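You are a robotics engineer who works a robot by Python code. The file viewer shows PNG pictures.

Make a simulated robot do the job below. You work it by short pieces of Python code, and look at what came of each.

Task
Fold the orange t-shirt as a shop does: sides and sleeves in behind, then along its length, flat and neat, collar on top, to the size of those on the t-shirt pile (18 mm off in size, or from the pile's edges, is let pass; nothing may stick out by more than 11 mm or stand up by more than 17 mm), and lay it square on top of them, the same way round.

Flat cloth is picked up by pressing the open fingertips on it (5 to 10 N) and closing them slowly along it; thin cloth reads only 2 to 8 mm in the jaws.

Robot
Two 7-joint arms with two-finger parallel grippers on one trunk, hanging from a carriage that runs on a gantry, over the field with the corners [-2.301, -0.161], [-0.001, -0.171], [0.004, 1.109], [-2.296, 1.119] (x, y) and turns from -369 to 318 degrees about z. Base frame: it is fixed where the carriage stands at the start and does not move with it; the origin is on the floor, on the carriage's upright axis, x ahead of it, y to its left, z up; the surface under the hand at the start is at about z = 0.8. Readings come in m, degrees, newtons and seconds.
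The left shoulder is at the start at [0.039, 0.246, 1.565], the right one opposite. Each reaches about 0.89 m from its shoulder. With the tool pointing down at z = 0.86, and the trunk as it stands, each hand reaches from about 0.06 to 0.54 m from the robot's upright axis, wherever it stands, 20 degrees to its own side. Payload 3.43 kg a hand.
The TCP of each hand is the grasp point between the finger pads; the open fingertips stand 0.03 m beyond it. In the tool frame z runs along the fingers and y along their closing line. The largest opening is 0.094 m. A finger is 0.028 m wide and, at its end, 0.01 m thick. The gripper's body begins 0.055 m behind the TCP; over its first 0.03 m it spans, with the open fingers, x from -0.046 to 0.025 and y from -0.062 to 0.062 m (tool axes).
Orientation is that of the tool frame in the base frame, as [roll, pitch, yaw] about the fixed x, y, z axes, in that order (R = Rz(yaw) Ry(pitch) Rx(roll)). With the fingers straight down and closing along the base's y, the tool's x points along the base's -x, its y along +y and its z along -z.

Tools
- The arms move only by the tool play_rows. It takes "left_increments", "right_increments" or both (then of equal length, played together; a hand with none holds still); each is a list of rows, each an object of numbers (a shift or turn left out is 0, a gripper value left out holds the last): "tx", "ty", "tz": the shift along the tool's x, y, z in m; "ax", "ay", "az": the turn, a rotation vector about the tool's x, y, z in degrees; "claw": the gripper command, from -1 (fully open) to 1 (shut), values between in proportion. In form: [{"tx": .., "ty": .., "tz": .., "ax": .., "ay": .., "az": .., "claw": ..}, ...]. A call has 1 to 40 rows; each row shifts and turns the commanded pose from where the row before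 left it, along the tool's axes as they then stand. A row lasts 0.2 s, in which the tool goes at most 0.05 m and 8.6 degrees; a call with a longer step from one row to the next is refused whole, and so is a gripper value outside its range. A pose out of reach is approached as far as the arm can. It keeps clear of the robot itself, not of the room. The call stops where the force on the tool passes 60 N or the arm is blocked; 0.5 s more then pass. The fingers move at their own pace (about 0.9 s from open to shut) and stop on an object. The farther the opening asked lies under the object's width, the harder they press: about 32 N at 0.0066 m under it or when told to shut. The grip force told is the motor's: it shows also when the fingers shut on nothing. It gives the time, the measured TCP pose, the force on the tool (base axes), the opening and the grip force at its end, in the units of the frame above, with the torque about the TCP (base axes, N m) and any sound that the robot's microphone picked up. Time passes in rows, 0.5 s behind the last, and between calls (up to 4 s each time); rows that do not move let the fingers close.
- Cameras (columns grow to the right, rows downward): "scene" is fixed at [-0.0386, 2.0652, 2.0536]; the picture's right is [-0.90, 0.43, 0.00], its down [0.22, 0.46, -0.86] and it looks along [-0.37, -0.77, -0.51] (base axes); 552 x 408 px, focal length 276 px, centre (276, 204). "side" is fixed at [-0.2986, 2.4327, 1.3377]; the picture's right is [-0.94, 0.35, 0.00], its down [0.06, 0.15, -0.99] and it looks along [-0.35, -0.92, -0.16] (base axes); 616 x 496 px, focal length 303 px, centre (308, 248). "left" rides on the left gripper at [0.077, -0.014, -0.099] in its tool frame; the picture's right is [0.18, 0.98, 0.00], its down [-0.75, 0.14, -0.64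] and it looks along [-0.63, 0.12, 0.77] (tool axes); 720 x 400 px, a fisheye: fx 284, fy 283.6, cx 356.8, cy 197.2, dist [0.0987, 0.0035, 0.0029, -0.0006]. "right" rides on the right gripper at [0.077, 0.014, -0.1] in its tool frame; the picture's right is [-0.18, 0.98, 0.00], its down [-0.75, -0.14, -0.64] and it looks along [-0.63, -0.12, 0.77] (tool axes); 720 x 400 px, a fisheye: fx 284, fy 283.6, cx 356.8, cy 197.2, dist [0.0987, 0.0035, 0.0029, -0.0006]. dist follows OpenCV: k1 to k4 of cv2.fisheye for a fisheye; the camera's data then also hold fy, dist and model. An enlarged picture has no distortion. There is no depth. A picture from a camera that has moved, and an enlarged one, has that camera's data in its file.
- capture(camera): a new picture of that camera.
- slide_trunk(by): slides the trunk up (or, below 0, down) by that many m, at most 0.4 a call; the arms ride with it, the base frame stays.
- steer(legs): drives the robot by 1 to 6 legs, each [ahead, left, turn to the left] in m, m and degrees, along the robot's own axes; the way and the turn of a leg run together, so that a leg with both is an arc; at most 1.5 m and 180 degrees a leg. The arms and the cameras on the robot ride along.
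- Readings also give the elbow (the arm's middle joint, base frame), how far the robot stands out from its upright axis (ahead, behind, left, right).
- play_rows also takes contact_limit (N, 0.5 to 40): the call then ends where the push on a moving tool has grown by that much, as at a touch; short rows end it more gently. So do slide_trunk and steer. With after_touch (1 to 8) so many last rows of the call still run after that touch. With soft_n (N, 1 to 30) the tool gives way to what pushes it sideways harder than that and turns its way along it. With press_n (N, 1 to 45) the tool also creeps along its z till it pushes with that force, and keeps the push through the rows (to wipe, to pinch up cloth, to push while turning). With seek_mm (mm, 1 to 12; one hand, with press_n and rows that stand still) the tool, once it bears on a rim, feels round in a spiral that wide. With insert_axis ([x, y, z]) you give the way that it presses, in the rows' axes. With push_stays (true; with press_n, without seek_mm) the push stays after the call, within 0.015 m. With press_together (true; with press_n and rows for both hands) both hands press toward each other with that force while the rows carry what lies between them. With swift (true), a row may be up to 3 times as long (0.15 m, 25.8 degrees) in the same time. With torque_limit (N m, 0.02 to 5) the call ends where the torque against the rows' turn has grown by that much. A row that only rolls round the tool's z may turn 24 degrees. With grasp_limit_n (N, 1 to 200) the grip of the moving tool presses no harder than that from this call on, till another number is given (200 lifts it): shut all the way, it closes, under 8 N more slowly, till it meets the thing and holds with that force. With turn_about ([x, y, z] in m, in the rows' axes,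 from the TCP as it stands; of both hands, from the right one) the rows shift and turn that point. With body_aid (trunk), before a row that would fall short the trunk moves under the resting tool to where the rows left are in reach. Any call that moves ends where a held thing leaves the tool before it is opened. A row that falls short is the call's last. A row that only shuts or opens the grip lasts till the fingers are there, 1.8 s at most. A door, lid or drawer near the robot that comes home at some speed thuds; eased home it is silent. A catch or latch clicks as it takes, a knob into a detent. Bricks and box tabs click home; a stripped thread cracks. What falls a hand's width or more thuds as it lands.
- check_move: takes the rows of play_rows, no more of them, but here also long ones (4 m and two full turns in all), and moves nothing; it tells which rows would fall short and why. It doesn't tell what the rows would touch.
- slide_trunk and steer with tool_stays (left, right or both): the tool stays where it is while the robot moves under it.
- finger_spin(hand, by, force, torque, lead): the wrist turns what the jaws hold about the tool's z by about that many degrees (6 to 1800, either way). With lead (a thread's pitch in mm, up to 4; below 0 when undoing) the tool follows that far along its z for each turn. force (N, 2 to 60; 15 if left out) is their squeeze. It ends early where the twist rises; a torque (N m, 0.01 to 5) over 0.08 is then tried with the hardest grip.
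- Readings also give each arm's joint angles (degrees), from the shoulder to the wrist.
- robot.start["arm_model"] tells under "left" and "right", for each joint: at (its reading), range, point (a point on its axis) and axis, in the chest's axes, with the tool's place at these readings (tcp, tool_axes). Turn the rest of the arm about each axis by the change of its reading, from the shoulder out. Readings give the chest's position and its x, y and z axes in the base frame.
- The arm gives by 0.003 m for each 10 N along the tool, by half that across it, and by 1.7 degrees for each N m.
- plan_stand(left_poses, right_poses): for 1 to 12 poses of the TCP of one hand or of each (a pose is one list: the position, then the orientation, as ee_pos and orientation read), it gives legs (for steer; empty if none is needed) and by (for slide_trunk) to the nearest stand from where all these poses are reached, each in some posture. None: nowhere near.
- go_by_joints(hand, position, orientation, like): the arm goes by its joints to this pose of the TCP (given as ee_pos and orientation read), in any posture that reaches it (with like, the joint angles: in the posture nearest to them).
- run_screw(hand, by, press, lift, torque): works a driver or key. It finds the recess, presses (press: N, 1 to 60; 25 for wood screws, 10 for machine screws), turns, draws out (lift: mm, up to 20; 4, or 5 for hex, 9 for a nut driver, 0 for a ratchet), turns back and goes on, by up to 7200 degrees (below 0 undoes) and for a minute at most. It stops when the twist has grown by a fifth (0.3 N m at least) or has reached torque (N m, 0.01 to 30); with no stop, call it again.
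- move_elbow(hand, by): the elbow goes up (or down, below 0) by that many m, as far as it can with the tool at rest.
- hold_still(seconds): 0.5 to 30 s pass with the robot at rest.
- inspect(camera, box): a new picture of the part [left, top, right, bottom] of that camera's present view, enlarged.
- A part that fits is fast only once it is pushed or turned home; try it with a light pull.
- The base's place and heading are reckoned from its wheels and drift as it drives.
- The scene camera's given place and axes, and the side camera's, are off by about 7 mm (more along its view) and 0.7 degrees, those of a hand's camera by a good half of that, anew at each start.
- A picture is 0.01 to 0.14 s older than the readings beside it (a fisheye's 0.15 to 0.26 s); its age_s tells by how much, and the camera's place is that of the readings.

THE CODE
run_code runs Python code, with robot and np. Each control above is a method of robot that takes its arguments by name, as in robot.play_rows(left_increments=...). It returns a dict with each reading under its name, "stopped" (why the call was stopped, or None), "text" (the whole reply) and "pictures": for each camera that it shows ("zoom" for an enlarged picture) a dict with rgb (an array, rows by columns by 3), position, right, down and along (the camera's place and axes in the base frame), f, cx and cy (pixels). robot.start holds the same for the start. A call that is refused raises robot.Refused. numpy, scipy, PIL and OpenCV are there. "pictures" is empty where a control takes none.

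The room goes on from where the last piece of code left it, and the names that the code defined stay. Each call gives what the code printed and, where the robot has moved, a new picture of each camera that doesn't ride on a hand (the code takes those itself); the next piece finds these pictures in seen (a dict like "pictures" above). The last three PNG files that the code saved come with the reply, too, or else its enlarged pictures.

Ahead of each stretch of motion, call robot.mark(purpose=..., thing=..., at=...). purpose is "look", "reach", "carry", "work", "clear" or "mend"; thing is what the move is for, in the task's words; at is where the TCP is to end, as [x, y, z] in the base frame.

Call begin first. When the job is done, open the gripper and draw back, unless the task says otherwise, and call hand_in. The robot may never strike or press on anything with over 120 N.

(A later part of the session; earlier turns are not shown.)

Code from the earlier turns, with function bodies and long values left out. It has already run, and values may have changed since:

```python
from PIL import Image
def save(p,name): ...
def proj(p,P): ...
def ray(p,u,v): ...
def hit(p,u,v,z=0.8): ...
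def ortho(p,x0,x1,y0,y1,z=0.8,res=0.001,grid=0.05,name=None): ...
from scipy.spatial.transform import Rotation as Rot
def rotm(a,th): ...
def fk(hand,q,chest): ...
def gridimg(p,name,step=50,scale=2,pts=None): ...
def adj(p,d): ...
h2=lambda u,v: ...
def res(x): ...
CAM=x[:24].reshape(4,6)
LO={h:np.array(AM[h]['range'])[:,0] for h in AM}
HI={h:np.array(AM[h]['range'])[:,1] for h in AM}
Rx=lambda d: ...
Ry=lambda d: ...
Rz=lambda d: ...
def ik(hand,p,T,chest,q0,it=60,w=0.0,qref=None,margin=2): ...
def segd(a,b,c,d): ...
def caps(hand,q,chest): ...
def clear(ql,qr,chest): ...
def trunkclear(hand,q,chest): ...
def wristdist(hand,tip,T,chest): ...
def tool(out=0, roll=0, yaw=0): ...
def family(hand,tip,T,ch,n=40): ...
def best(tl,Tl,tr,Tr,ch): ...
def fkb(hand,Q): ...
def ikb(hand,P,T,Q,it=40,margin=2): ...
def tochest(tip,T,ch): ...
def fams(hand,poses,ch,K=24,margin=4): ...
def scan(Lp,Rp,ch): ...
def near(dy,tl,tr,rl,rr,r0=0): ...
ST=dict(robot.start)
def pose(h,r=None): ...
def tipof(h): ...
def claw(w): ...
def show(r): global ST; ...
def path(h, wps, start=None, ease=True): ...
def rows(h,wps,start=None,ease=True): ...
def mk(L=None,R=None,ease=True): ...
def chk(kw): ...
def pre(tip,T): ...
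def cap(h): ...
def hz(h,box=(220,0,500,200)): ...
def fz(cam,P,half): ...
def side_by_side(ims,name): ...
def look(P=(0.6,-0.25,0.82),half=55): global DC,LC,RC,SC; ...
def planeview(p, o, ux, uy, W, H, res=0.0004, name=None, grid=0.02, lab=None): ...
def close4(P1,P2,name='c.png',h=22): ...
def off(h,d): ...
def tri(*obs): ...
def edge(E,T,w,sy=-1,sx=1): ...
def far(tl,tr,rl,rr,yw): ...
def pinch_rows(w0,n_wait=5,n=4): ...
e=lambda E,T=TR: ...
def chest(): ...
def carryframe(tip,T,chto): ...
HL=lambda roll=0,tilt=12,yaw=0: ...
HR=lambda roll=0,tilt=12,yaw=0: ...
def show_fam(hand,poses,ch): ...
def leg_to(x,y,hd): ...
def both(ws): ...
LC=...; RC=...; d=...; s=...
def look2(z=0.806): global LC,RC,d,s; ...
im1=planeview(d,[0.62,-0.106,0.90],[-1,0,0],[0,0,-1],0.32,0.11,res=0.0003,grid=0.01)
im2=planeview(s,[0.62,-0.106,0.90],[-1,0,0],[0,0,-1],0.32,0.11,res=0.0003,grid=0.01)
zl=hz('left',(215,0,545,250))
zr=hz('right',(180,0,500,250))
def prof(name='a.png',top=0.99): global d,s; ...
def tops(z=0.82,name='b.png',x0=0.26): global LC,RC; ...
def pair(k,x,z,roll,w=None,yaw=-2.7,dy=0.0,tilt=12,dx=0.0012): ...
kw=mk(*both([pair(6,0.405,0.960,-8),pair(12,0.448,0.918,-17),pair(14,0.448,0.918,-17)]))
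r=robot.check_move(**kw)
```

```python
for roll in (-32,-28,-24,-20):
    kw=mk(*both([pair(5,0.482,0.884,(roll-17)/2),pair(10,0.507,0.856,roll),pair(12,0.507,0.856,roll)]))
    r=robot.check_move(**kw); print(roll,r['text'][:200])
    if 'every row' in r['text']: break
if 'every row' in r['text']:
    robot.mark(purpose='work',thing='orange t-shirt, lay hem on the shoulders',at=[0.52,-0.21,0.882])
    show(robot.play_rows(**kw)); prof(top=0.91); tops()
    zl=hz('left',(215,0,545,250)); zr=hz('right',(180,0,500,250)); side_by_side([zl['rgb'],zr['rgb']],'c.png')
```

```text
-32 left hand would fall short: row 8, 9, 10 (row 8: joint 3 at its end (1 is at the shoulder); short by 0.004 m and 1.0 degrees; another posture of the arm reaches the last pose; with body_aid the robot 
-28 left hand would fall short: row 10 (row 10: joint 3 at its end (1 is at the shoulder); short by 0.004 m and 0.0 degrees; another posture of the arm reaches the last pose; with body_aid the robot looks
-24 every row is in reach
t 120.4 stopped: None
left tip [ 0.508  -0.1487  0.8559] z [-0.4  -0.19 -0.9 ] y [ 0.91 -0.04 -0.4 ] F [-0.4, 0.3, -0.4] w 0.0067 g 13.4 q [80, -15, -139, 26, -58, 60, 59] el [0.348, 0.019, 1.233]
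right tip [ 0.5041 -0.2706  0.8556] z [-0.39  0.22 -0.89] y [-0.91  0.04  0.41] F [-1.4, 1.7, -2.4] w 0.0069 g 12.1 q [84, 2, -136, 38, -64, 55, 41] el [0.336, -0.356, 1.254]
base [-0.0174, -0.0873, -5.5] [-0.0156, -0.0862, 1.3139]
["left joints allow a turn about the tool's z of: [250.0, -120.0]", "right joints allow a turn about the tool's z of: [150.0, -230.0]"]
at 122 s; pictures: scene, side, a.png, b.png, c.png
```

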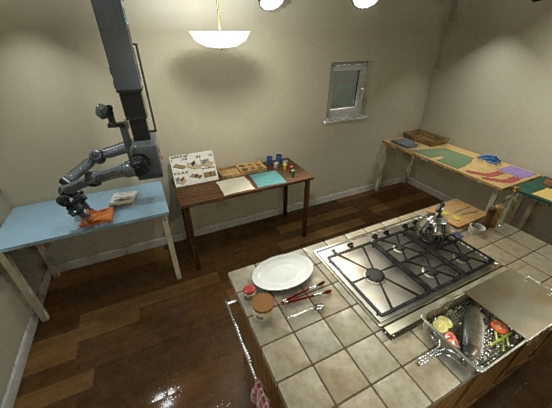

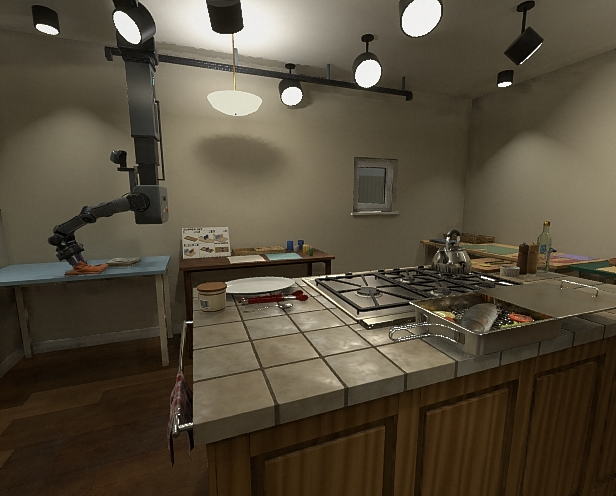

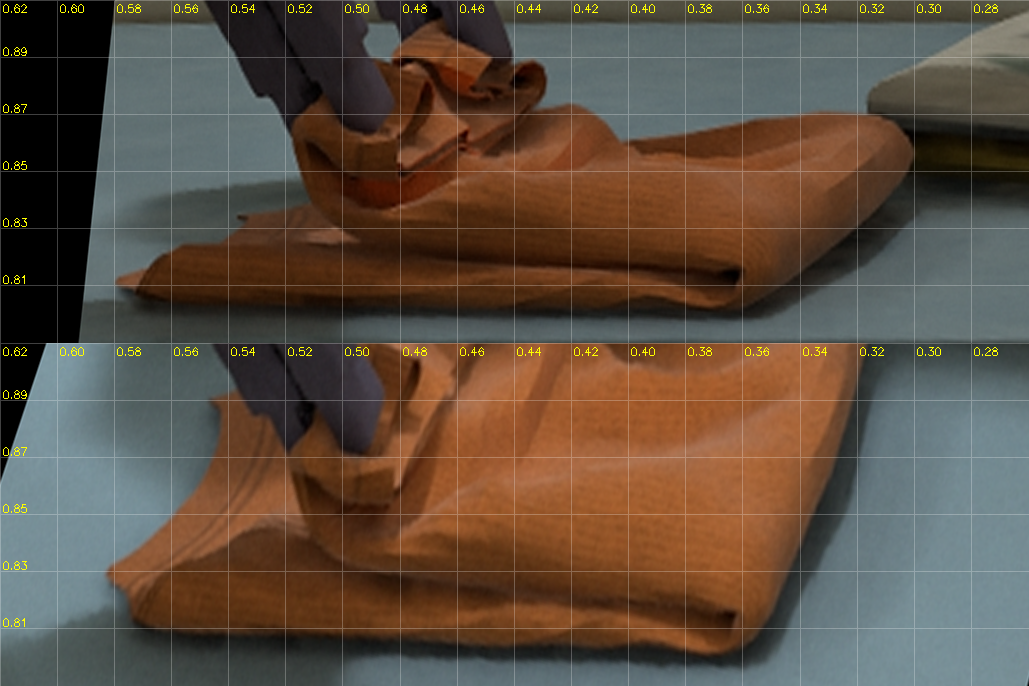

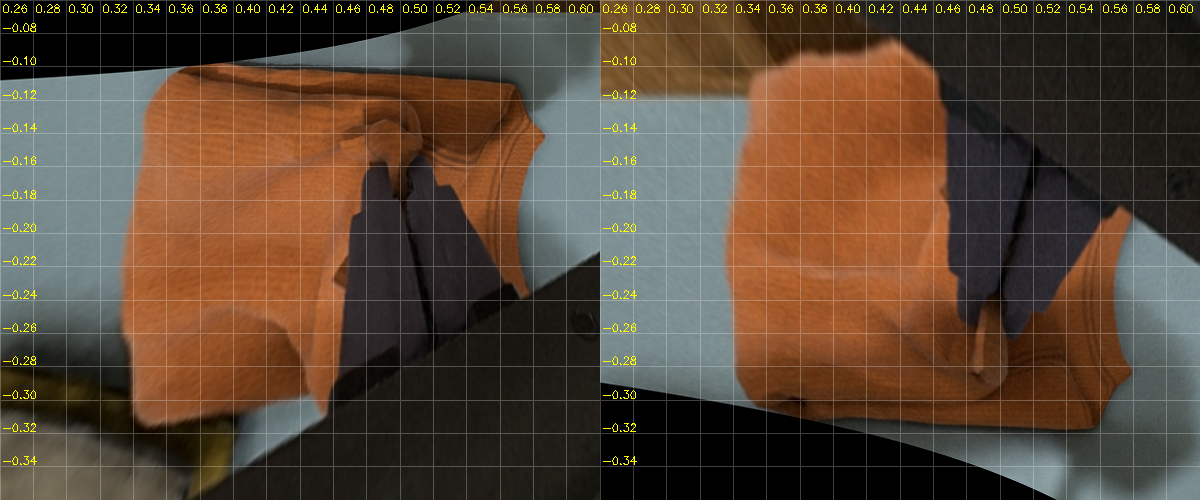

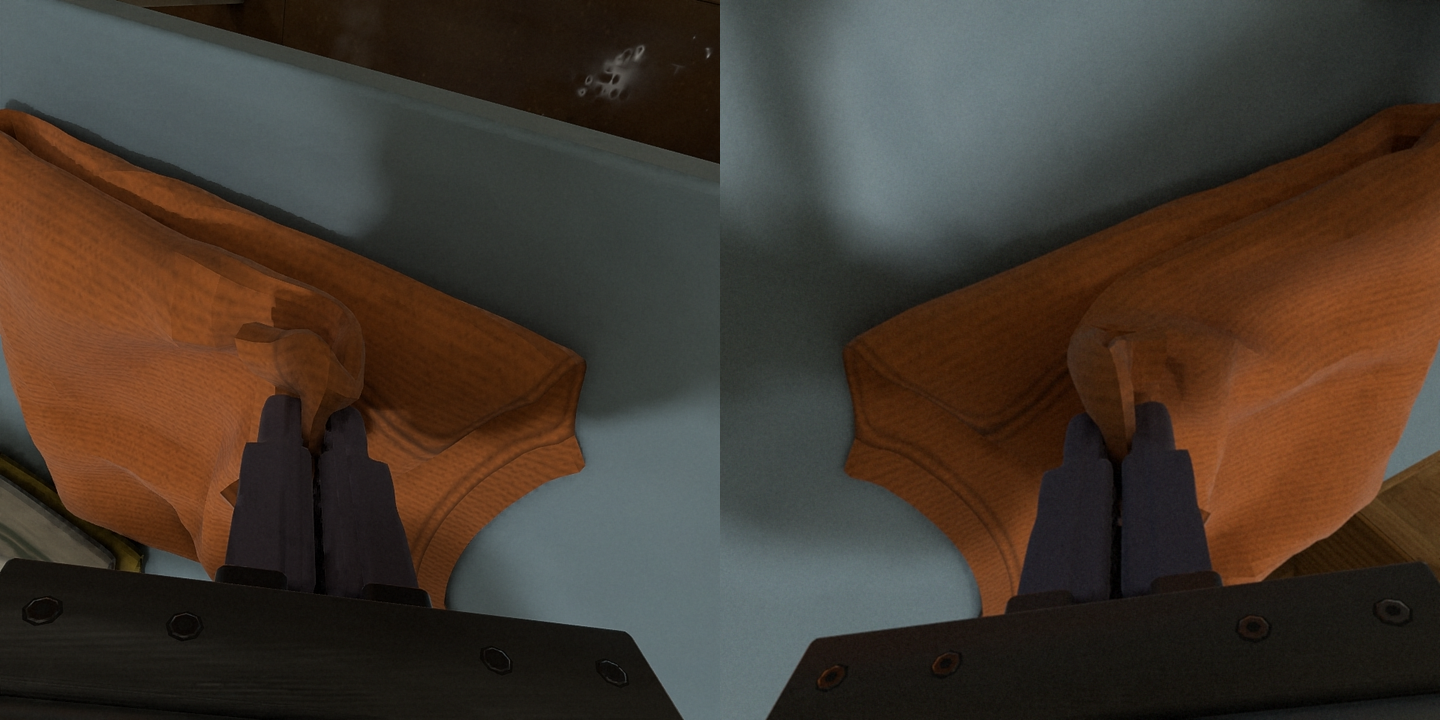

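```python
kw=mk(*both([pair(1,0.508,0.857,-23,0.018),pair(5,0.523,0.860,-14,0.05),pair(11,0.565,0.856,-4,0.05),pair(14,0.565,0.856,-4,0.05)]))
r=robot.check_move(**kw); print(r['text'][:200])
if 'every row' in r['text']:
    robot.mark(purpose='clear',thing='orange t-shirt, let go of hem',at=[0.567,-0.21,0.886])
    show(robot.play_rows(**kw)); prof(top=0.91); tops(z=0.825,x0=0.28)
    zl=hz('left',(150,0,480,250)); zr=hz('right',(230,0,560,250)); side_by_side([zl['rgb'],zr['rgb']],'c.png')
```

```text
every row is in reach
t 124.8 stopped: None
left tip [ 0.5662 -0.1499  0.8556] z [-0.08 -0.2  -0.98] y [ 1.   -0.05 -0.08] F [-0.7, -0.2, 0.3] w 0.0497 g 0.0 q [83, -4, -119, 44, -56, 25, 58] el [0.373, 0.076, 1.256]
right tip [ 0.5642 -0.2736  0.8558] z [-0.06  0.21 -0.98] y [-1.    0.05  0.07] F [4.6, 2.4, -1.9] w 0.0497 g 0.0 q [86, 14, -121, 54, -55, 26, 46] el [0.328, -0.421, 1.272]
base [-0.0174, -0.0873, -5.5] [-0.0155, -0.0862, 1.3138]
["left joints allow a turn about the tool's z of: [260.0, -150.0]", "right joints allow a turn about the tool's z of: [150.0, -240.0]"]
at 125 s; pictures: scene, side, a.png, b.png, c.png
```

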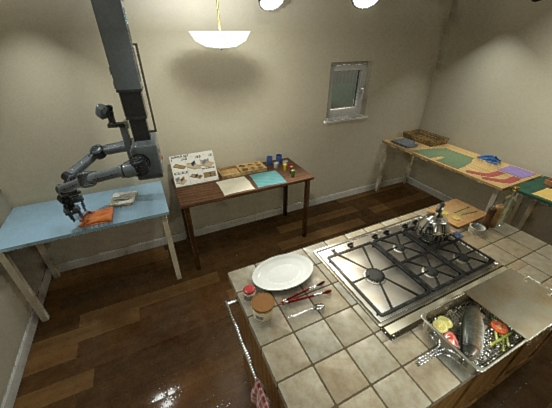

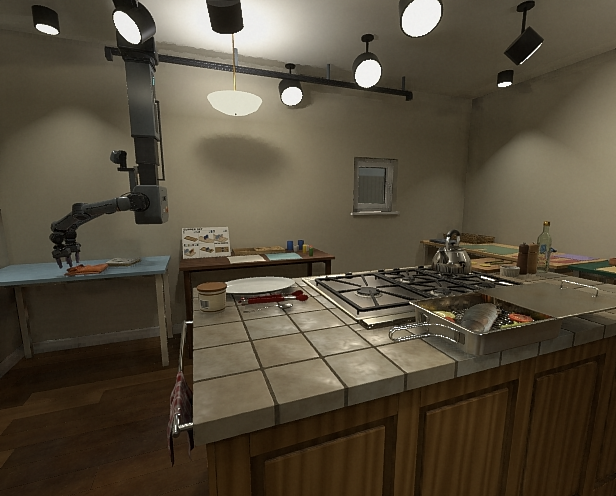

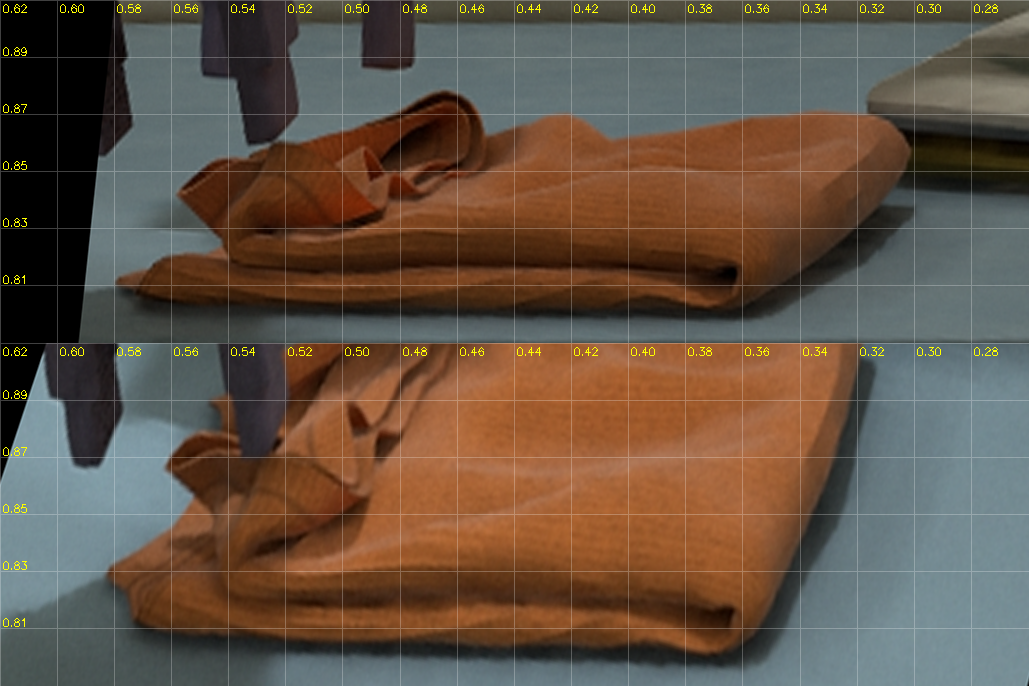

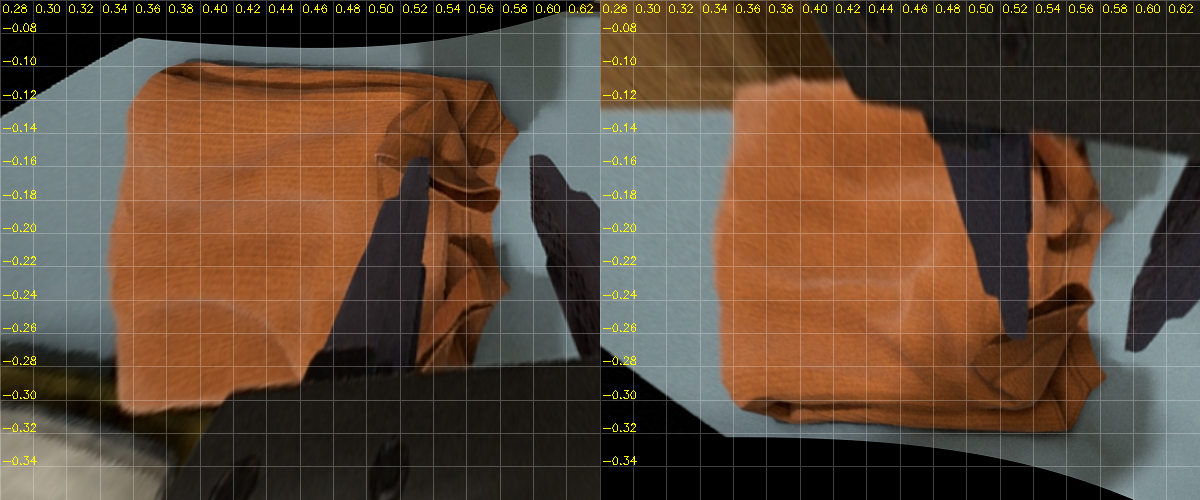

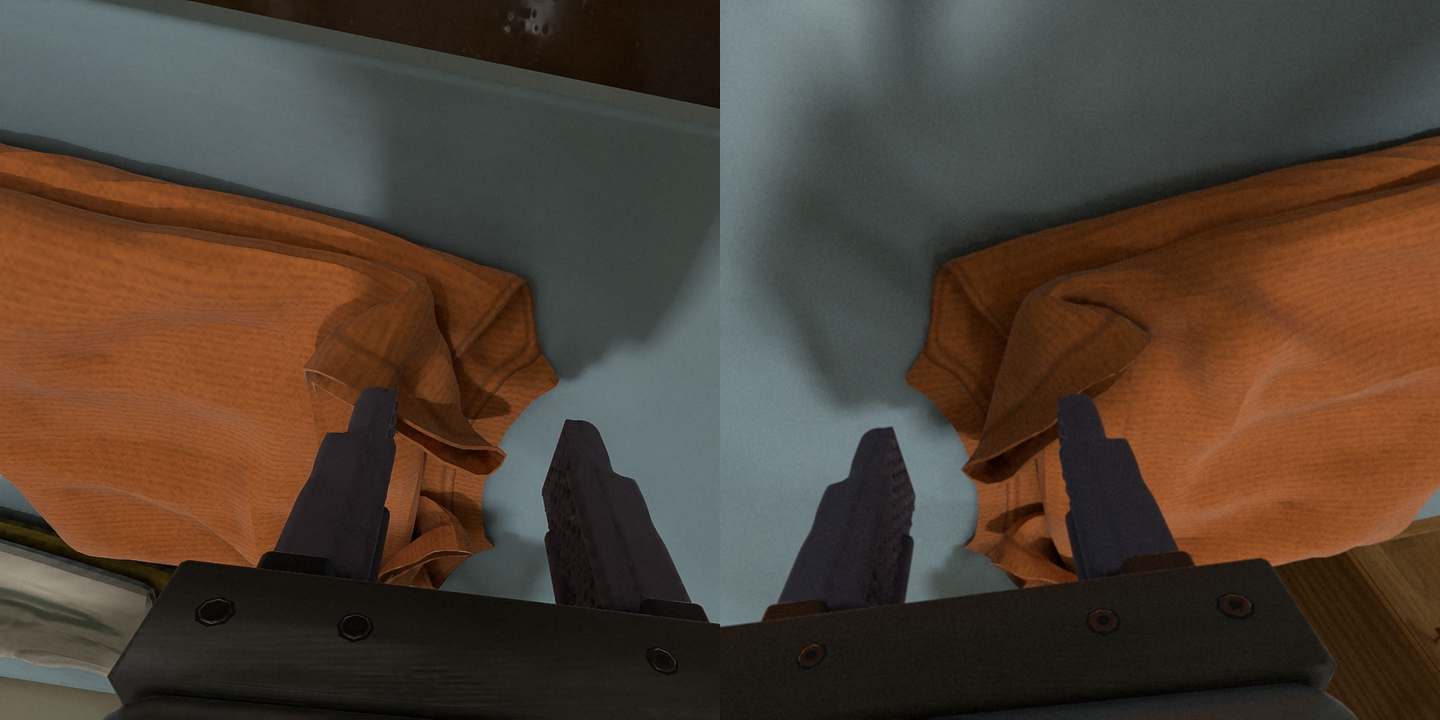

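```python
def viaplane(p,x,z): 
    u,v=proj(p,[x,-0.106,z]); return (p,u,v)
print('near corner',tri((zl,305,372),viaplane(s,0.497,0.888),viaplane(d,0.492,0.858)))
print('near flap corner',tri((zl,505,457),viaplane(s,0.561,0.867),viaplane(d,0.557,0.842)))
print('far flap corner',tri((zr,963-720,470),(zl,470,552)))
print('far corner',tri((zr,1153-720,338),viaplane(d,0.452,0.852)))
s=fz('scene',(0.52,-0.2,0.84),14); d=fz('side',(0.52,-0.2,0.84),14)
side_by_side([s['rgb'],d['rgb']],'a.png')
zl2=hz('left',(250,60,420,230)); zr2=hz('right',(300,60,470,230)); side_by_side([zl2['rgb'],zr2['rgb']],'b.png')
```

```text
near corner (array([ 0.5146, -0.1368,  0.8495]), [[-3.7, 3.2], [-4.8, 26.4], [-23.6, 5.5]])
near flap corner (array([ 0.5801, -0.1721,  0.8295]), [[-0.2, 0.1], [-0.6, 1.7], [-1.7, -0.5]])
far flap corner (array([ 0.5758, -0.2406,  0.8254]), [[-0.3, 0.1], [-0.3, -0.1]])
far corner (array([ 0.4998, -0.2734,  0.8201]), [[-0.2, 0.1], [2.6, -0.6]])
at 125 s; pictures: a.png, b.png
```

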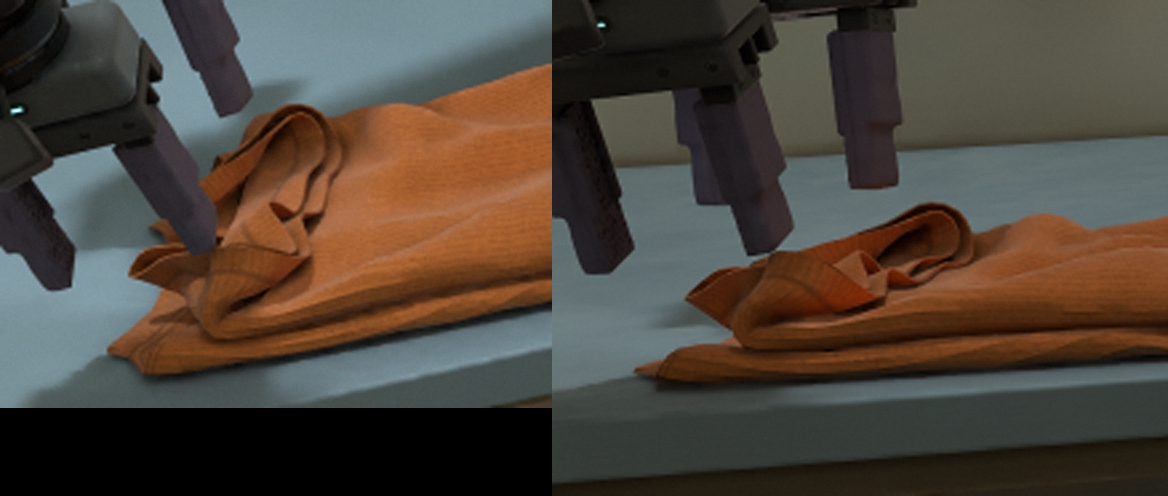

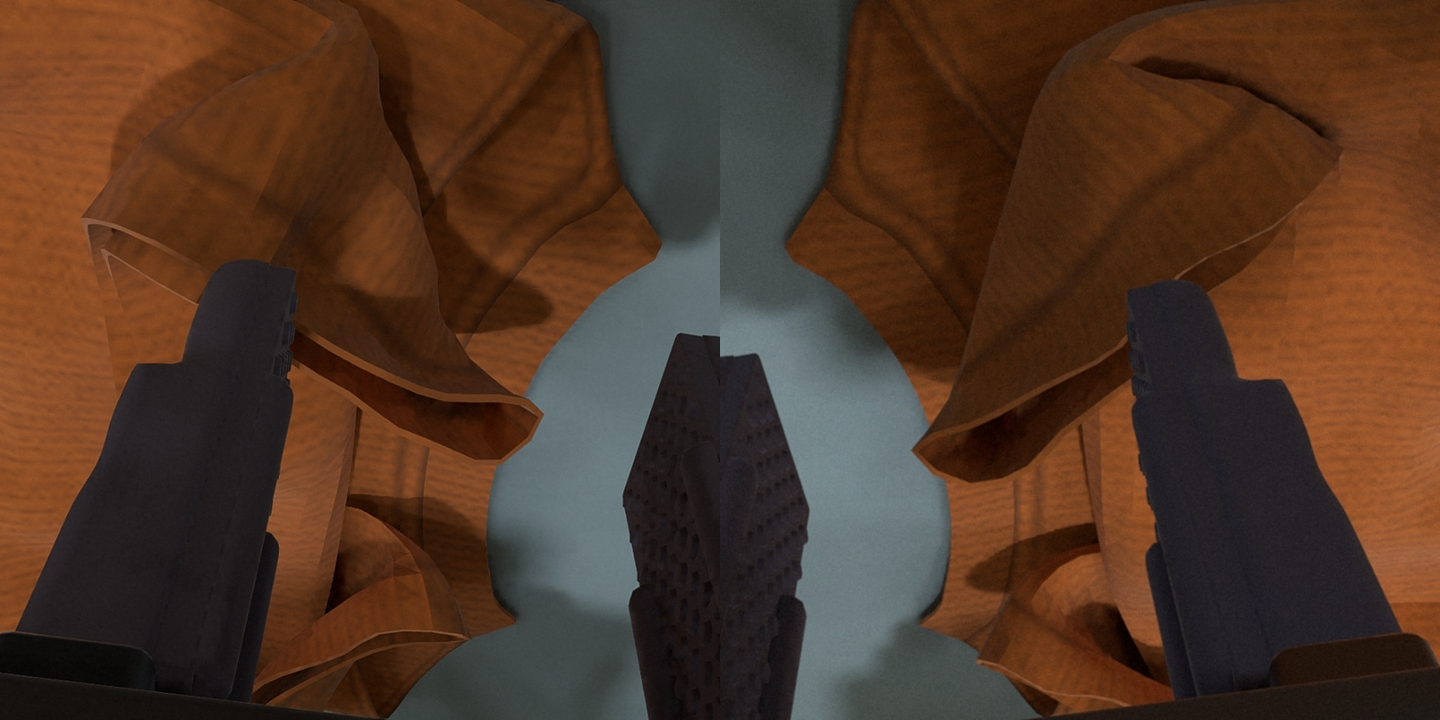

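```python
def shovel(k,x,z,r=14,tilt=7,dy=0.0):
    a=np.radians(r); L,R=pair(k,x+0.025*np.cos(a),z+0.025*np.sin(a),r,tilt=tilt,dx=0.003,dy=dy)
    return L,R
ws=[shovel(4,0.522,0.876,6,9),shovel(8,0.489,0.862),shovel(11,0.489,0.833),shovel(16,0.535,0.832),shovel(20,0.570,0.831),shovel(23,0.582,0.852),shovel(25,0.582,0.852)]
kw=mk(*both(ws)); r=robot.check_move(**kw); print(r['text'][:200])
if 'every row' in r['text']:
    robot.mark(purpose='work',thing='orange t-shirt, smooth hem flat',at=[0.6,-0.21,0.888])
    show(robot.play_rows(**kw)); prof(top=0.91); tops(z=0.82,x0=0.28)
    zl=hz('left',(150,20,440,250)); zr=hz('right',(270,20,560,250)); side_by_side([zl['rgb'],zr['rgb']],'c.png')
```

```text
every row is in reach
t 130.0 stopped: None
left tip [ 0.6093 -0.152   0.8577] z [ 0.24 -0.13 -0.96] y [ 0.97 -0.04  0.24] F [-0.5, 0.0, -1.2] w 0.0497 g 0.1 q [84, -1, -119, 54, -50, 2, 63] el [0.377, 0.09, 1.264]
right tip [ 0.6032 -0.2744  0.8585] z [ 0.24  0.11 -0.96] y [-0.97  0.04 -0.24] F [1.6, 1.2, -0.6] w 0.0497 g 0.0 q [87, 18, -120, 67, -46, 3, 49] el [0.321, -0.446, 1.28]
base [-0.0174, -0.0873, -5.5] [-0.0156, -0.0861, 1.3139]
["left joints allow a turn about the tool's z of: [250.0, -250.0]", "right joints allow a turn about the tool's z of: [310.0, -240.0]"]
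at 130 s; pictures: scene, side, a.png, b.png, c.png
```

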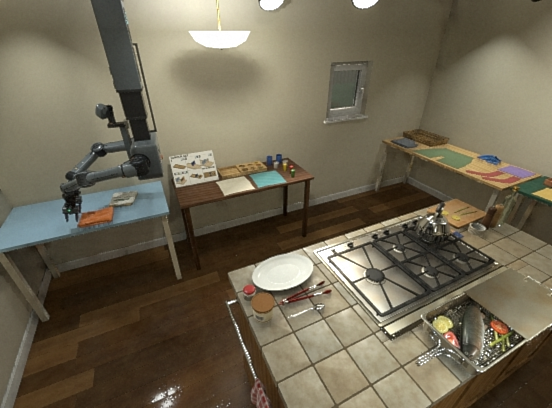

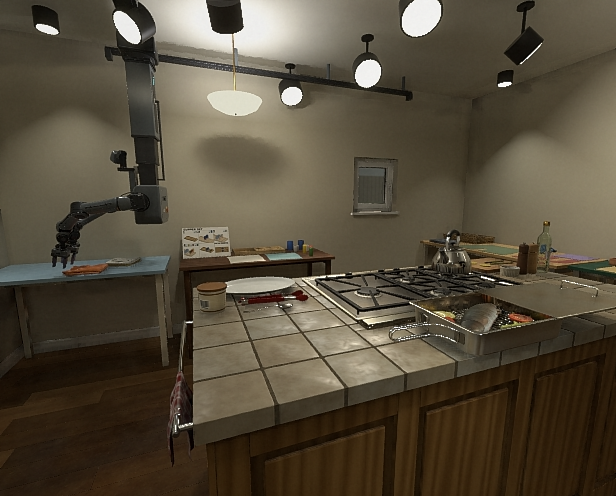

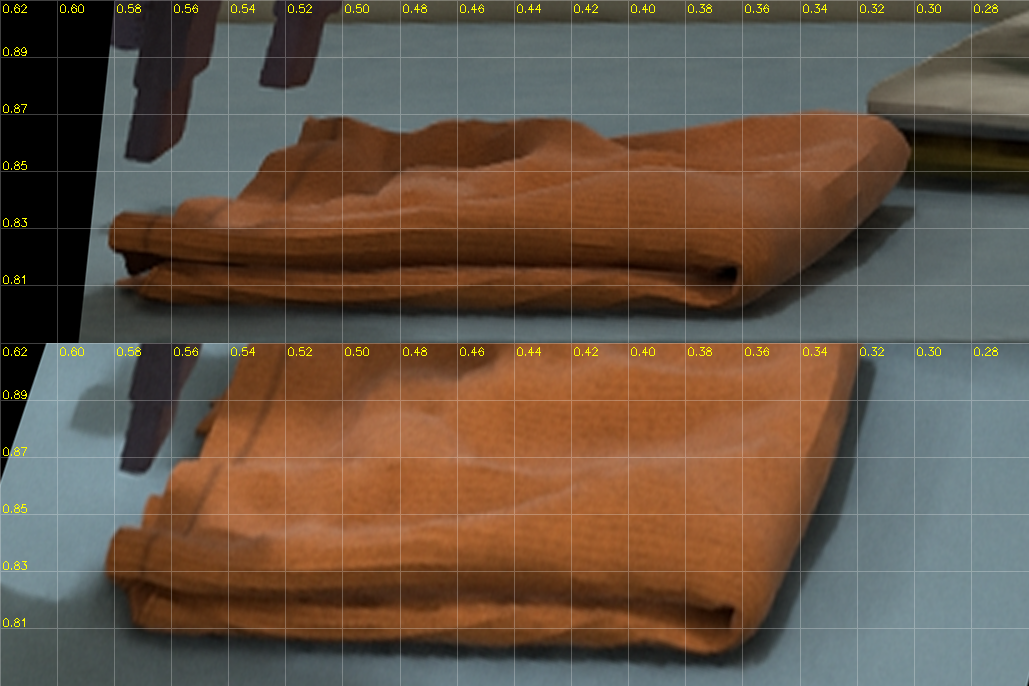

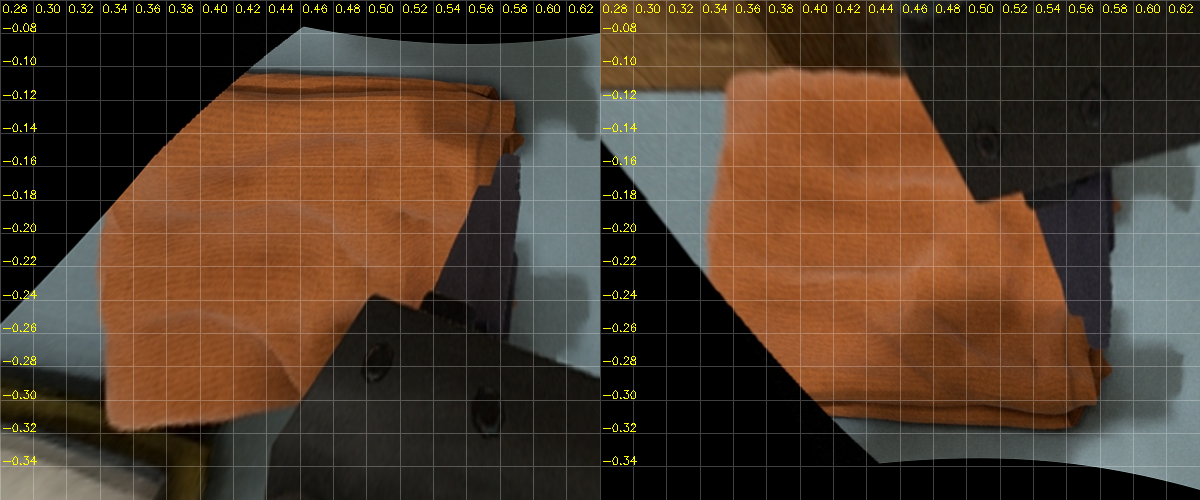

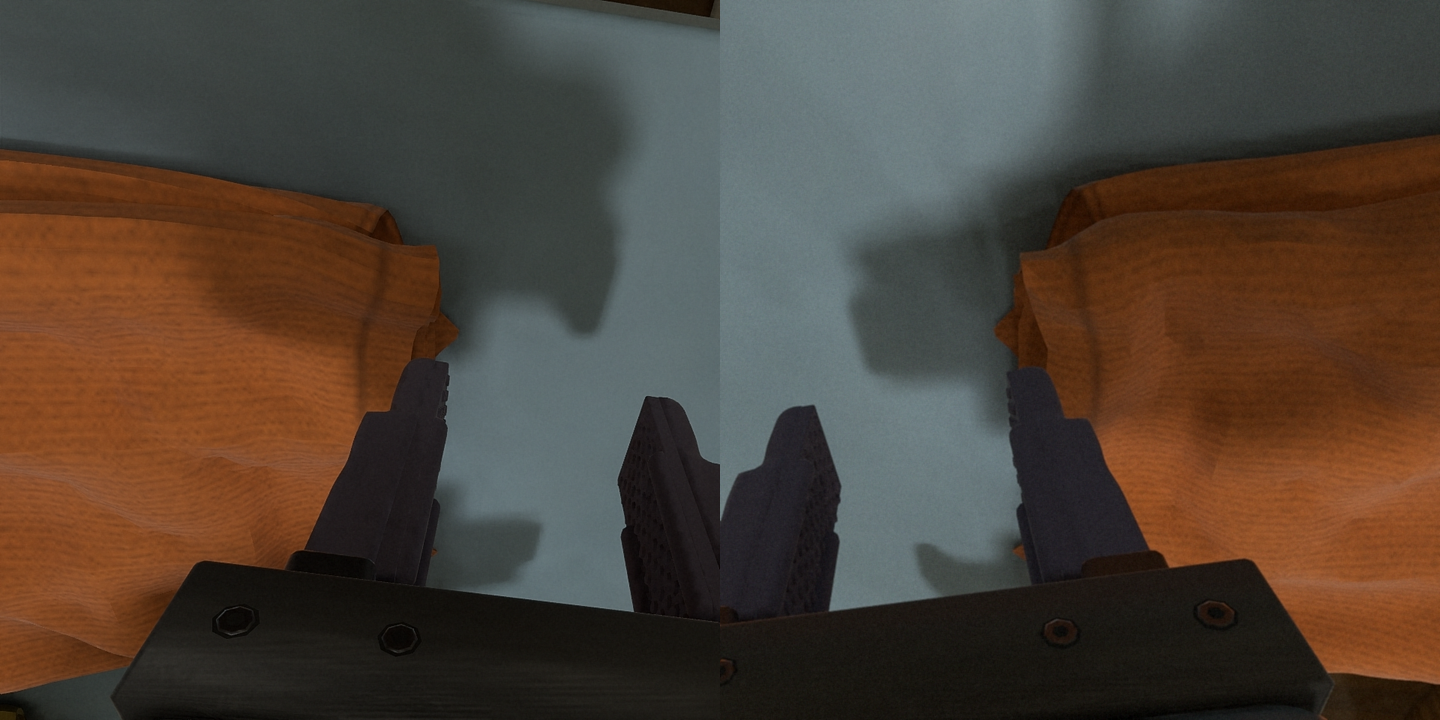

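```python
SC=fz('scene',(0.40,-0.32,0.82),40)
a=planeview(SC,[0.30,-0.06,0.815],[1,0,0],[0,-1,0],0.34,0.32,res=0.0005,grid=0.02)
b=planeview(SC,[0.12,-0.28,0.825],[1,0,0],[0,-1,0],0.30,0.32,res=0.0005,grid=0.02)
side_by_side([a,b],'a.png')
zl3=hz('left',(60,20,420,250)); zr3=hz('right',(300,20,660,250))
side_by_side([planeview(zl3,[0.30,-0.08,0.808],[1,0,0],[0,-1,0],0.32,0.26,res=0.0005,grid=0.02),planeview(zr3,[0.30,-0.08,0.808],[1,0,0],[0,-1,0],0.32,0.26,res=0.0005,grid=0.02)],'b.png')
print(LC['position'],RC['position'])
```

```text
[ 0.5705 -0.0583  0.97  ] [ 0.556  -0.3649  0.9714]
at 130 s; pictures: a.png, b.png
```

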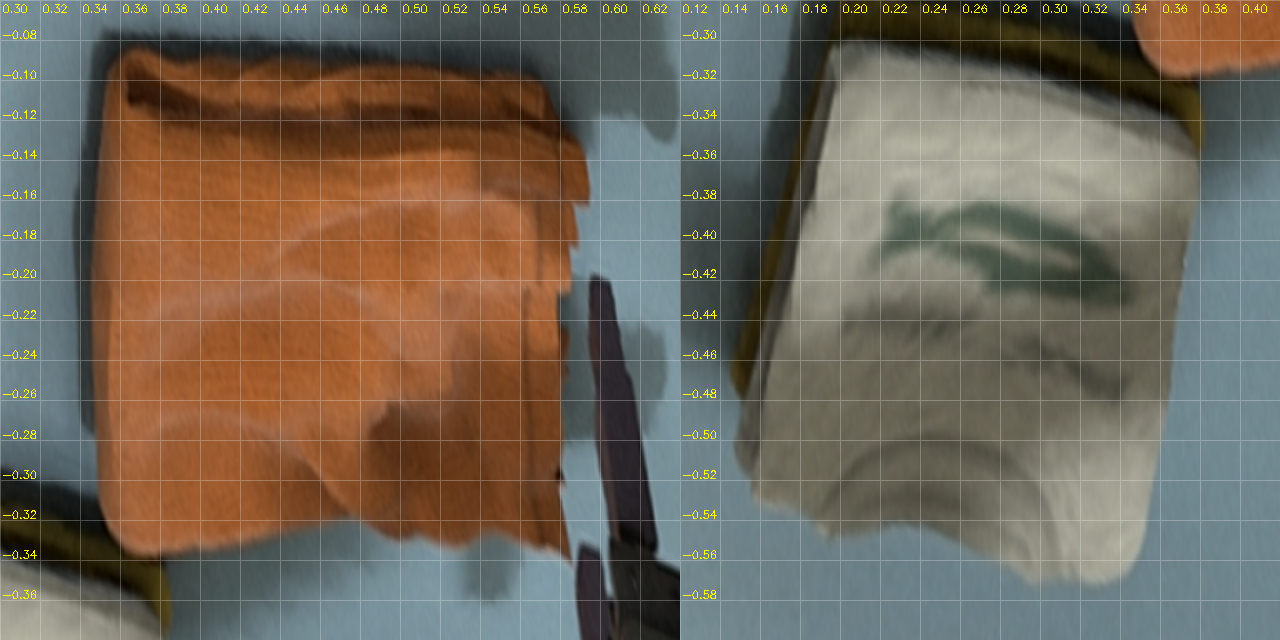

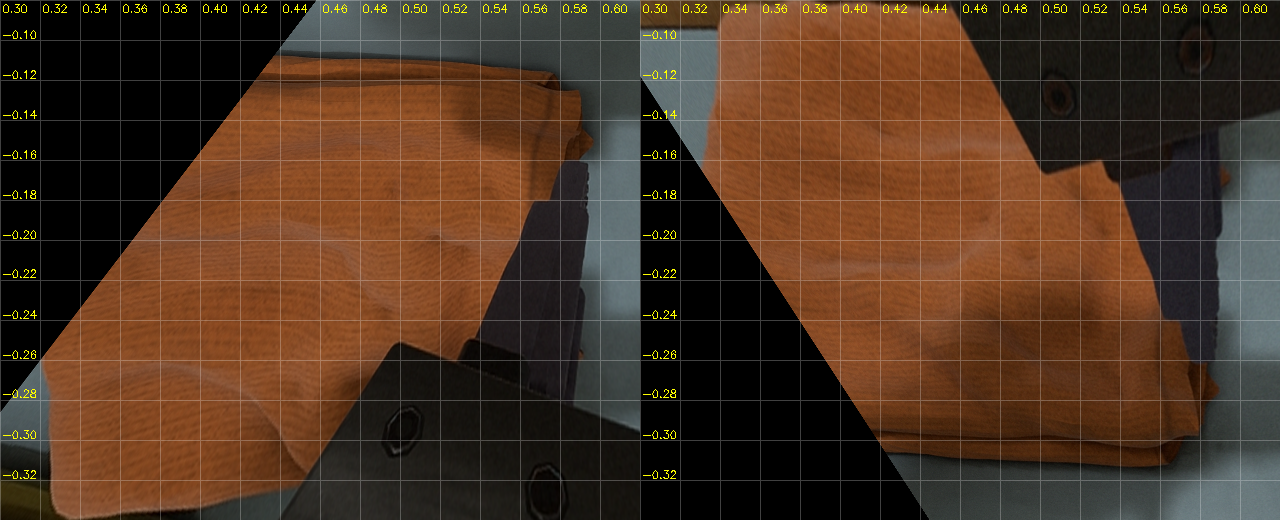

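```python
def G(yaw,dip,opt):
    # fingers point along 'yaw' (deg), dipped by 'dip'; opt=+1: tool y up
    z=np.array([1.,0,0]); y=np.array([0,0,float(opt)]); T=np.c_[np.cross(y,z),y,z]
    return Rz(yaw)@Ry(dip)@T
PC=np.array([0.265,-0.432,0]); PA=-12.5; UX=Rz(PA)@[1,0,0]; VY=Rz(PA)@[0,1,0]
def track(hand,seq,q0,n=6,verbose=True):
    q=np.array(q0,float); mid=(LO[hand]+HI[hand])/2; half=(HI[hand]-LO[hand])/2; worst=0; prev=None
    for tip,T,ch in seq:
        if prev is None: p0,T0,_,_=fk(hand,q,ch); prev=(p0+0.03*T0[:,2],T0,ch)
        for a in np.linspace(0,1,n+1)[1:]:
            c=list(np.array(prev[2])*(1-a)+np.array(ch)*a); tp=prev[0]*(1-a)+np.array(tip)*a
            Ti=Rot.from_rotvec(a*Rot.from_matrix(T@prev[1].T).as_rotvec()).as_matrix()@prev[1]
            for k in range(3):
                pp,TT,pts,ax=fk(hand,q,c); J=np.vstack([np.cross(ax,pp-pts).T,0.3*ax.T]); N=np.linalg.svd(J)[2][-1]
                g=-((q-mid)/half)**7/half*400; q=q+N*np.clip(N@g,-3,3)
                q,e=ik(hand,tp-0.03*Ti[:,2],Ti,c,q,it=15)
            worst=max(worst,e)
        prev=(np.array(tip),T,ch)
        if verbose: print('  ',np.round(tip,2),'err %.3f'%e,q.round().astype(int),'elbow',fk(hand,q,ch)[2][3].round(2))
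    return worst,q
ch1=chest(); ch2=[-0.32,-0.05,ch1[2],-45]
for opt in (1,-1):
    print('opt',opt)
    lay=lambda u,z,dip:(PC+u*UX+[0,0,z],G(PA,dip,-opt),ch2)
    seq=[([0.56,-0.05,0.93],G(-92.7,55,opt) if False else Rot.from_rotvec(0.5*Rot.from_matrix(G(-92.7,12,opt)@pose('left')[1].T).as_rotvec()).as_matrix()@pose('left')[1],ch1),
         ([0.475,-0.065,0.82],G(-92.7,12,opt),ch1),([0.473,-0.12,0.92],G(-92.7,50,opt),ch1),([0.48,-0.15,1.02],G(-92.7,90,opt),ch1),([0.56,-0.08,1.02],Rz(-60)@G(-92.7,90,opt),ch1),
         lay(0.08,1.02,90),lay(0.05,0.96,65),lay(0.0,0.90,50),lay(-0.04,0.86,35),lay(-0.10,0.90,50)]
    print(track('left',seq,ST['left_joint angles'])[0])
sA=robot.inspect(camera='scene',box=[150,135,260,215])['pictures']['zoom']; dA=robot.inspect(camera='side',box=[160,205,270,285])['pictures']['zoom']
gridimg(sA,'a.png',scale=1); gridimg(dA,'b.png',scale=1)
```

```text
opt 1
   [ 0.56 -0.05  0.93] err 0.000 [  87   45 -122   98   -7    0   12] elbow [0.33 0.35 1.28]
   [ 0.48 -0.06  0.82] err 0.000 [  55   33 -118   62   27   50  -25] elbow [0.3  0.29 1.13]
   [ 0.47 -0.12  0.92] err 0.000 [  93   31 -126   98  -18   12  -18] elbow [0.37 0.28 1.31]
   [ 0.48 -0.15  1.02] err 0.000 [ 112    0 -121   85  -61   24   -2] elbow [0.36 0.1  1.42]
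   [ 0.56 -0.08  1.02] err 0.000 [ 115    2 -135   77  -51   34  -71] elbow [0.36 0.11 1.44]
   [ 0.34 -0.45  1.02] err 0.098 [  99    0 -139   31  -59   50 -103] elbow [ 0.11 -0.16  1.34]
   [ 0.31 -0.44  0.96] err 0.000 [  88    4 -108   39  -68  -11 -111] elbow [ 0.12 -0.15  1.29]
   [ 0.26 -0.43  0.9 ] err 0.000 [  82    6 -112   59  -64  -35  -93] elbow [ 0.13 -0.13  1.26]
   [ 0.23 -0.42  0.86] err 0.000 [  73    1 -115   59  -66  -57  -84] elbow [ 0.09 -0.15  1.2 ]
   [ 0.17 -0.41  0.9 ] err 0.000 [  81    4 -110   73  -79  -42  -73] elbow [ 0.11 -0.15  1.25]
0.09757469469817637
opt -1
   [ 0.56 -0.05  0.93] err 0.000 [ 78  30 -95  66 -57  31  81] elbow [0.36 0.27 1.25]
   [ 0.48 -0.06  0.82] err 0.000 [ 38  33 -70  60 -38  48 106] elbow [0.26 0.3  1.09]
   [ 0.47 -0.12  0.92] err 0.000 [ 55  34 -68  93 -60  -3 137] elbow [0.31 0.3  1.15]
   [ 0.48 -0.15  1.02] err 0.000 [  99    4 -103   80  -80   11  168] elbow [0.38 0.12 1.36]
   [ 0.56 -0.08  1.02] err 0.000 [ 108    6 -123   73  -65   26  100] elbow [0.38 0.13 1.4 ]
   [ 0.34 -0.45  1.02] err 0.099 [ 100    1 -138   34  -58   48   78] elbow [ 0.11 -0.15  1.35]
   [ 0.31 -0.44  0.96] err 0.000 [  88    4 -110   39  -67   -9   70] elbow [ 0.12 -0.15  1.29]
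   [ 0.26 -0.43  0.9 ] err 0.000 [  83    6 -113   59  -64  -34   88] elbow [ 0.13 -0.14  1.26]
   [ 0.23 -0.42  0.86] err 0.000 [  74    1 -115   59  -66  -56   97] elbow [ 0.09 -0.15  1.21]
   [ 0.17 -0.41  0.9 ] err 0.000 [  81    4 -110   73  -79  -41  107] elbow [ 0.11 -0.15  1.25]
0.09911573802370134
at 130 s; pictures: a.png, b.png
```

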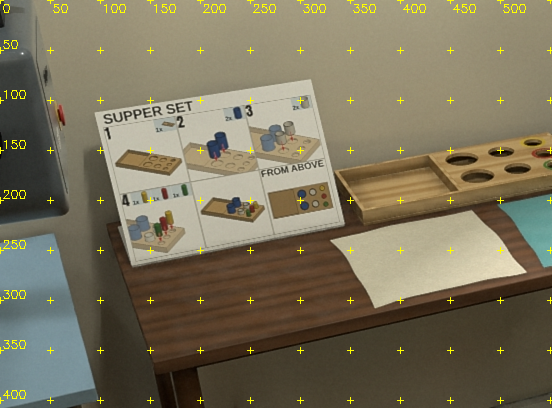

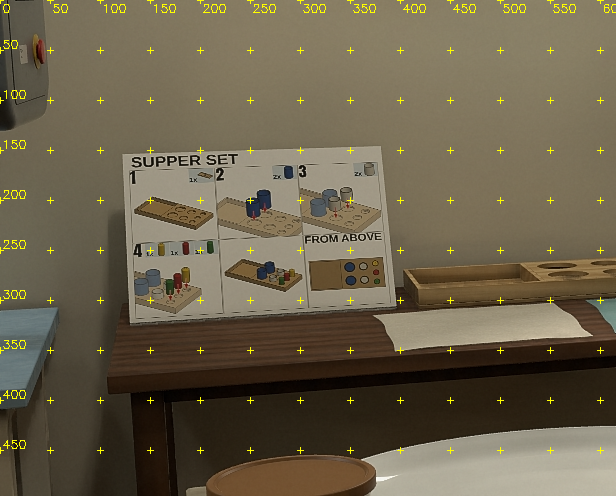

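```python
sa=adj(sA,CAM[0]); da=adj(dA,CAM[1])
for a,b in (((95,112),(123,154)),((311,80),(381,146)),((132,265),(130,323)),((345,225),(397,306))): print(tri((sa,*a),(da,*b)))
opt=1
for ch2 in ([-0.25,-0.08,ch1[2],-45],[-0.22,-0.10,ch1[2],-35],[-0.28,-0.12,ch1[2],-45]):
    print(ch2)
    lay=lambda u,z,dip:(PC+u*UX+[0,0,z],G(PA,dip,-opt),ch2)
    Rc=Rz(ch1[3]-ch2[3]); p,T,_=lay(0.075,1.01,75); pe=Rc@(p-[ch2[0],ch2[1],0])+[ch1[0],ch1[1],0]
    seq=[([0.475,-0.065,0.82],G(-92.7,12,opt),ch1),([0.473,-0.12,0.92],G(-92.7,50,opt),ch1),([0.48,-0.15,1.01],G(-92.7,80,opt),ch1),(pe,Rc@T,ch1),
         lay(0.075,1.01,75),lay(0.05,0.96,60),lay(0.0,0.90,40),lay(-0.04,0.857,18),lay(-0.07,0.875,45),lay(-0.12,0.92,55)]
    print(track('left',seq,[55,33,-118,62,27,50,-25])[0])
```

```text
(array([-0.1917, -0.6345,  1.0639]), [[0.3, -0.2], [-0.6, 0.1]])
(array([-0.6094, -0.6241,  1.0649]), [[0.9, -0.5], [-1.3, 0.5]])
(array([-0.1908, -0.4874,  0.8032]), [[0.3, -0.3], [-0.6, 0.2]])
(array([-0.6096, -0.4753,  0.8057]), [[0.9, -0.6], [-1.5, 0.6]])
[-0.25, -0.08, 1.3139, -45]
   [ 0.48 -0.06  0.82] err 0.000 [  55   34 -116   62   24   50  -27] elbow [0.3  0.3  1.13]
   [ 0.47 -0.12  0.92] err 0.000 [  92   32 -124   98  -20   12  -19] elbow [0.36 0.28 1.31]
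   [ 0.48 -0.15  1.01] err 0.000 [ 108   10 -117   91  -55   18   -3] elbow [0.38 0.15 1.4 ]
   [0.67 0.   1.01] err 0.000 [ 110    2 -143   63  -51   25  -82] elbow [0.37 0.12 1.41]
   [ 0.34 -0.45  1.01] err 0.000 [ 107    5 -134   60  -59   20  -89] elbow [ 0.19 -0.16  1.39]
   [ 0.31 -0.44  0.96] err 0.000 [ 101    6 -129   73  -62   -8  -78] elbow [ 0.2  -0.17  1.36]
   [ 0.26 -0.43  0.9 ] err 0.000 [  89   -4 -131   75  -73  -36  -59] elbow [ 0.16 -0.21  1.29]
   [ 0.23 -0.42  0.86] err 0.027 [  67  -18 -138   47  -81  -57  -52] elbow [ 0.06 -0.22  1.17]
   [ 0.2  -0.42  0.88] err 0.000 [  87   -8 -130   79  -77  -34  -51] elbow [ 0.14 -0.22  1.28]
   [ 0.15 -0.41  0.92] err 0.000 [  96   -5 -125   91  -78  -22  -48] elbow [ 0.15 -0.21  1.33]
0.030720453840925928
[-0.22, -0.1, 1.3139, -35]
   [ 0.48 -0.06  0.82] err 0.000 [  55   34 -116   62   24   50  -27] elbow [0.3  0.3  1.13]
   [ 0.47 -0.12  0.92] err 0.000 [  92   32 -124   98  -20   12  -19] elbow [0.36 0.28 1.31]
   [ 0.48 -0.15  1.01] err 0.000 [ 108   10 -117   91  -55   18   -3] elbow [0.38 0.15 1.4 ]
   [ 0.64 -0.11  1.01] err 0.000 [ 109  -10 -141   59  -50   28  -82] elbow [0.36 0.05 1.4 ]
   [ 0.34 -0.45  1.01] err 0.000 [ 106   -8 -133   56  -59   22  -89] elbow [ 0.18 -0.16  1.38]
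   [ 0.31 -0.44  0.96] err 0.000 [ 100   -6 -128   69  -62   -7  -79] elbow [ 0.19 -0.16  1.36]
   [ 0.26 -0.43  0.9 ] err 0.000 [  87  -15 -129   71  -73  -37  -62] elbow [ 0.15 -0.19  1.28]
   [ 0.23 -0.42  0.86] err 0.000 [  56  -12 -107   55  -75  -93  -78] elbow [ 0.11 -0.16  1.13]
   [ 0.2  -0.42  0.88] err 0.000 [  44   -1  -68   76  -76  -96 -109] elbow [ 0.13 -0.09  1.08]
   [ 0.15 -0.41  0.92] err 0.000 [  26   -6  -46   91  -63 -110 -143] elbow [ 0.06 -0.06  1.02]
0.01185449209616744
[-0.28, -0.12, 1.3139, -45]
   [ 0.48 -0.06  0.82] err 0.000 [  55   34 -116   62   24   50  -27] elbow [0.3  0.3  1.13]
   [ 0.47 -0.12  0.92] err 0.000 [  92   32 -124   98  -20   12  -19] elbow [0.36 0.28 1.31]
   [ 0.48 -0.15  1.01] err 0.000 [ 108   10 -117   91  -55   18   -3] elbow [0.38 0.15 1.4 ]
   [0.67 0.05 1.01] err 0.000 [ 112    9 -143   69  -51   22  -85] elbow [0.37 0.16 1.42]
   [ 0.34 -0.45  1.01] err 0.000 [ 108   12 -134   66  -59   16  -91] elbow [ 0.19 -0.17  1.4 ]
   [ 0.31 -0.44  0.96] err 0.000 [ 102   14 -129   79  -61  -12  -81] elbow [ 0.2  -0.17  1.37]
   [ 0.26 -0.43  0.9 ] err 0.000 [  90    4 -131   82  -72  -41  -60] elbow [ 0.16 -0.21  1.29]
   [ 0.23 -0.42  0.86] err 0.041 [  73  -13 -144   61  -81  -54  -43] elbow [ 0.07 -0.25  1.19]
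   [ 0.2  -0.42  0.88] err 0.000 [  90   -2 -133   88  -75  -35  -49] elbow [ 0.14 -0.24  1.29]
   [ 0.15 -0.41  0.92] err 0.000 [  98    1 -127  100  -76  -24  -47] elbow [ 0.15 -0.23  1.34]
0.04092705300843381
at 130 s; pictures: none, as the robot has not moved
```

```python
Te=planeview(LC,[0.44,-0.04,0.80],[1,0,0],[0,-1,0],0.20,0.10,res=0.0003,grid=0.01,name='a.png')
def slerp(A_,B_,a): return Rot.from_rotvec(a*Rot.from_matrix(B_@A_.T).as_rotvec()).as_matrix()@A_
T0=pose('left')[1]; TG=G(-90,4,1)
Lw=[(3,[0.606,-0.143,0.868],slerp(T0,TG,0.06),0.05),(11,[0.55,-0.05,0.89],slerp(T0,TG,0.52),0.07),(19,[0.485,-0.025,0.838],slerp(T0,TG,0.95),0.088),(24,[0.475,-0.052,0.822],TG,0.088),(26,[0.475,-0.052,0.822],TG,0.088)]
TP=HR(0,3,0)
Rw=[(3,[0.595,-0.282,0.866],slerp(pose('right')[1],TP,0.1),0.05),(12,[0.485,-0.335,0.862],TP,0.085),(15,[0.470,-0.339,0.845],TP,0.085),(21,[0.470,-0.339,0.806],TP,0.085),(26,[0.470,-0.339,0.806],TP,0.085)]
kw=mk(Lw,Rw); chk(kw)
```

```text
left_increments 26 max step 0.0195 6.98
right_increments 26 max step 0.0163 2.0
every row is in reach
at 130 s; pictures: scene, side, a.png
```

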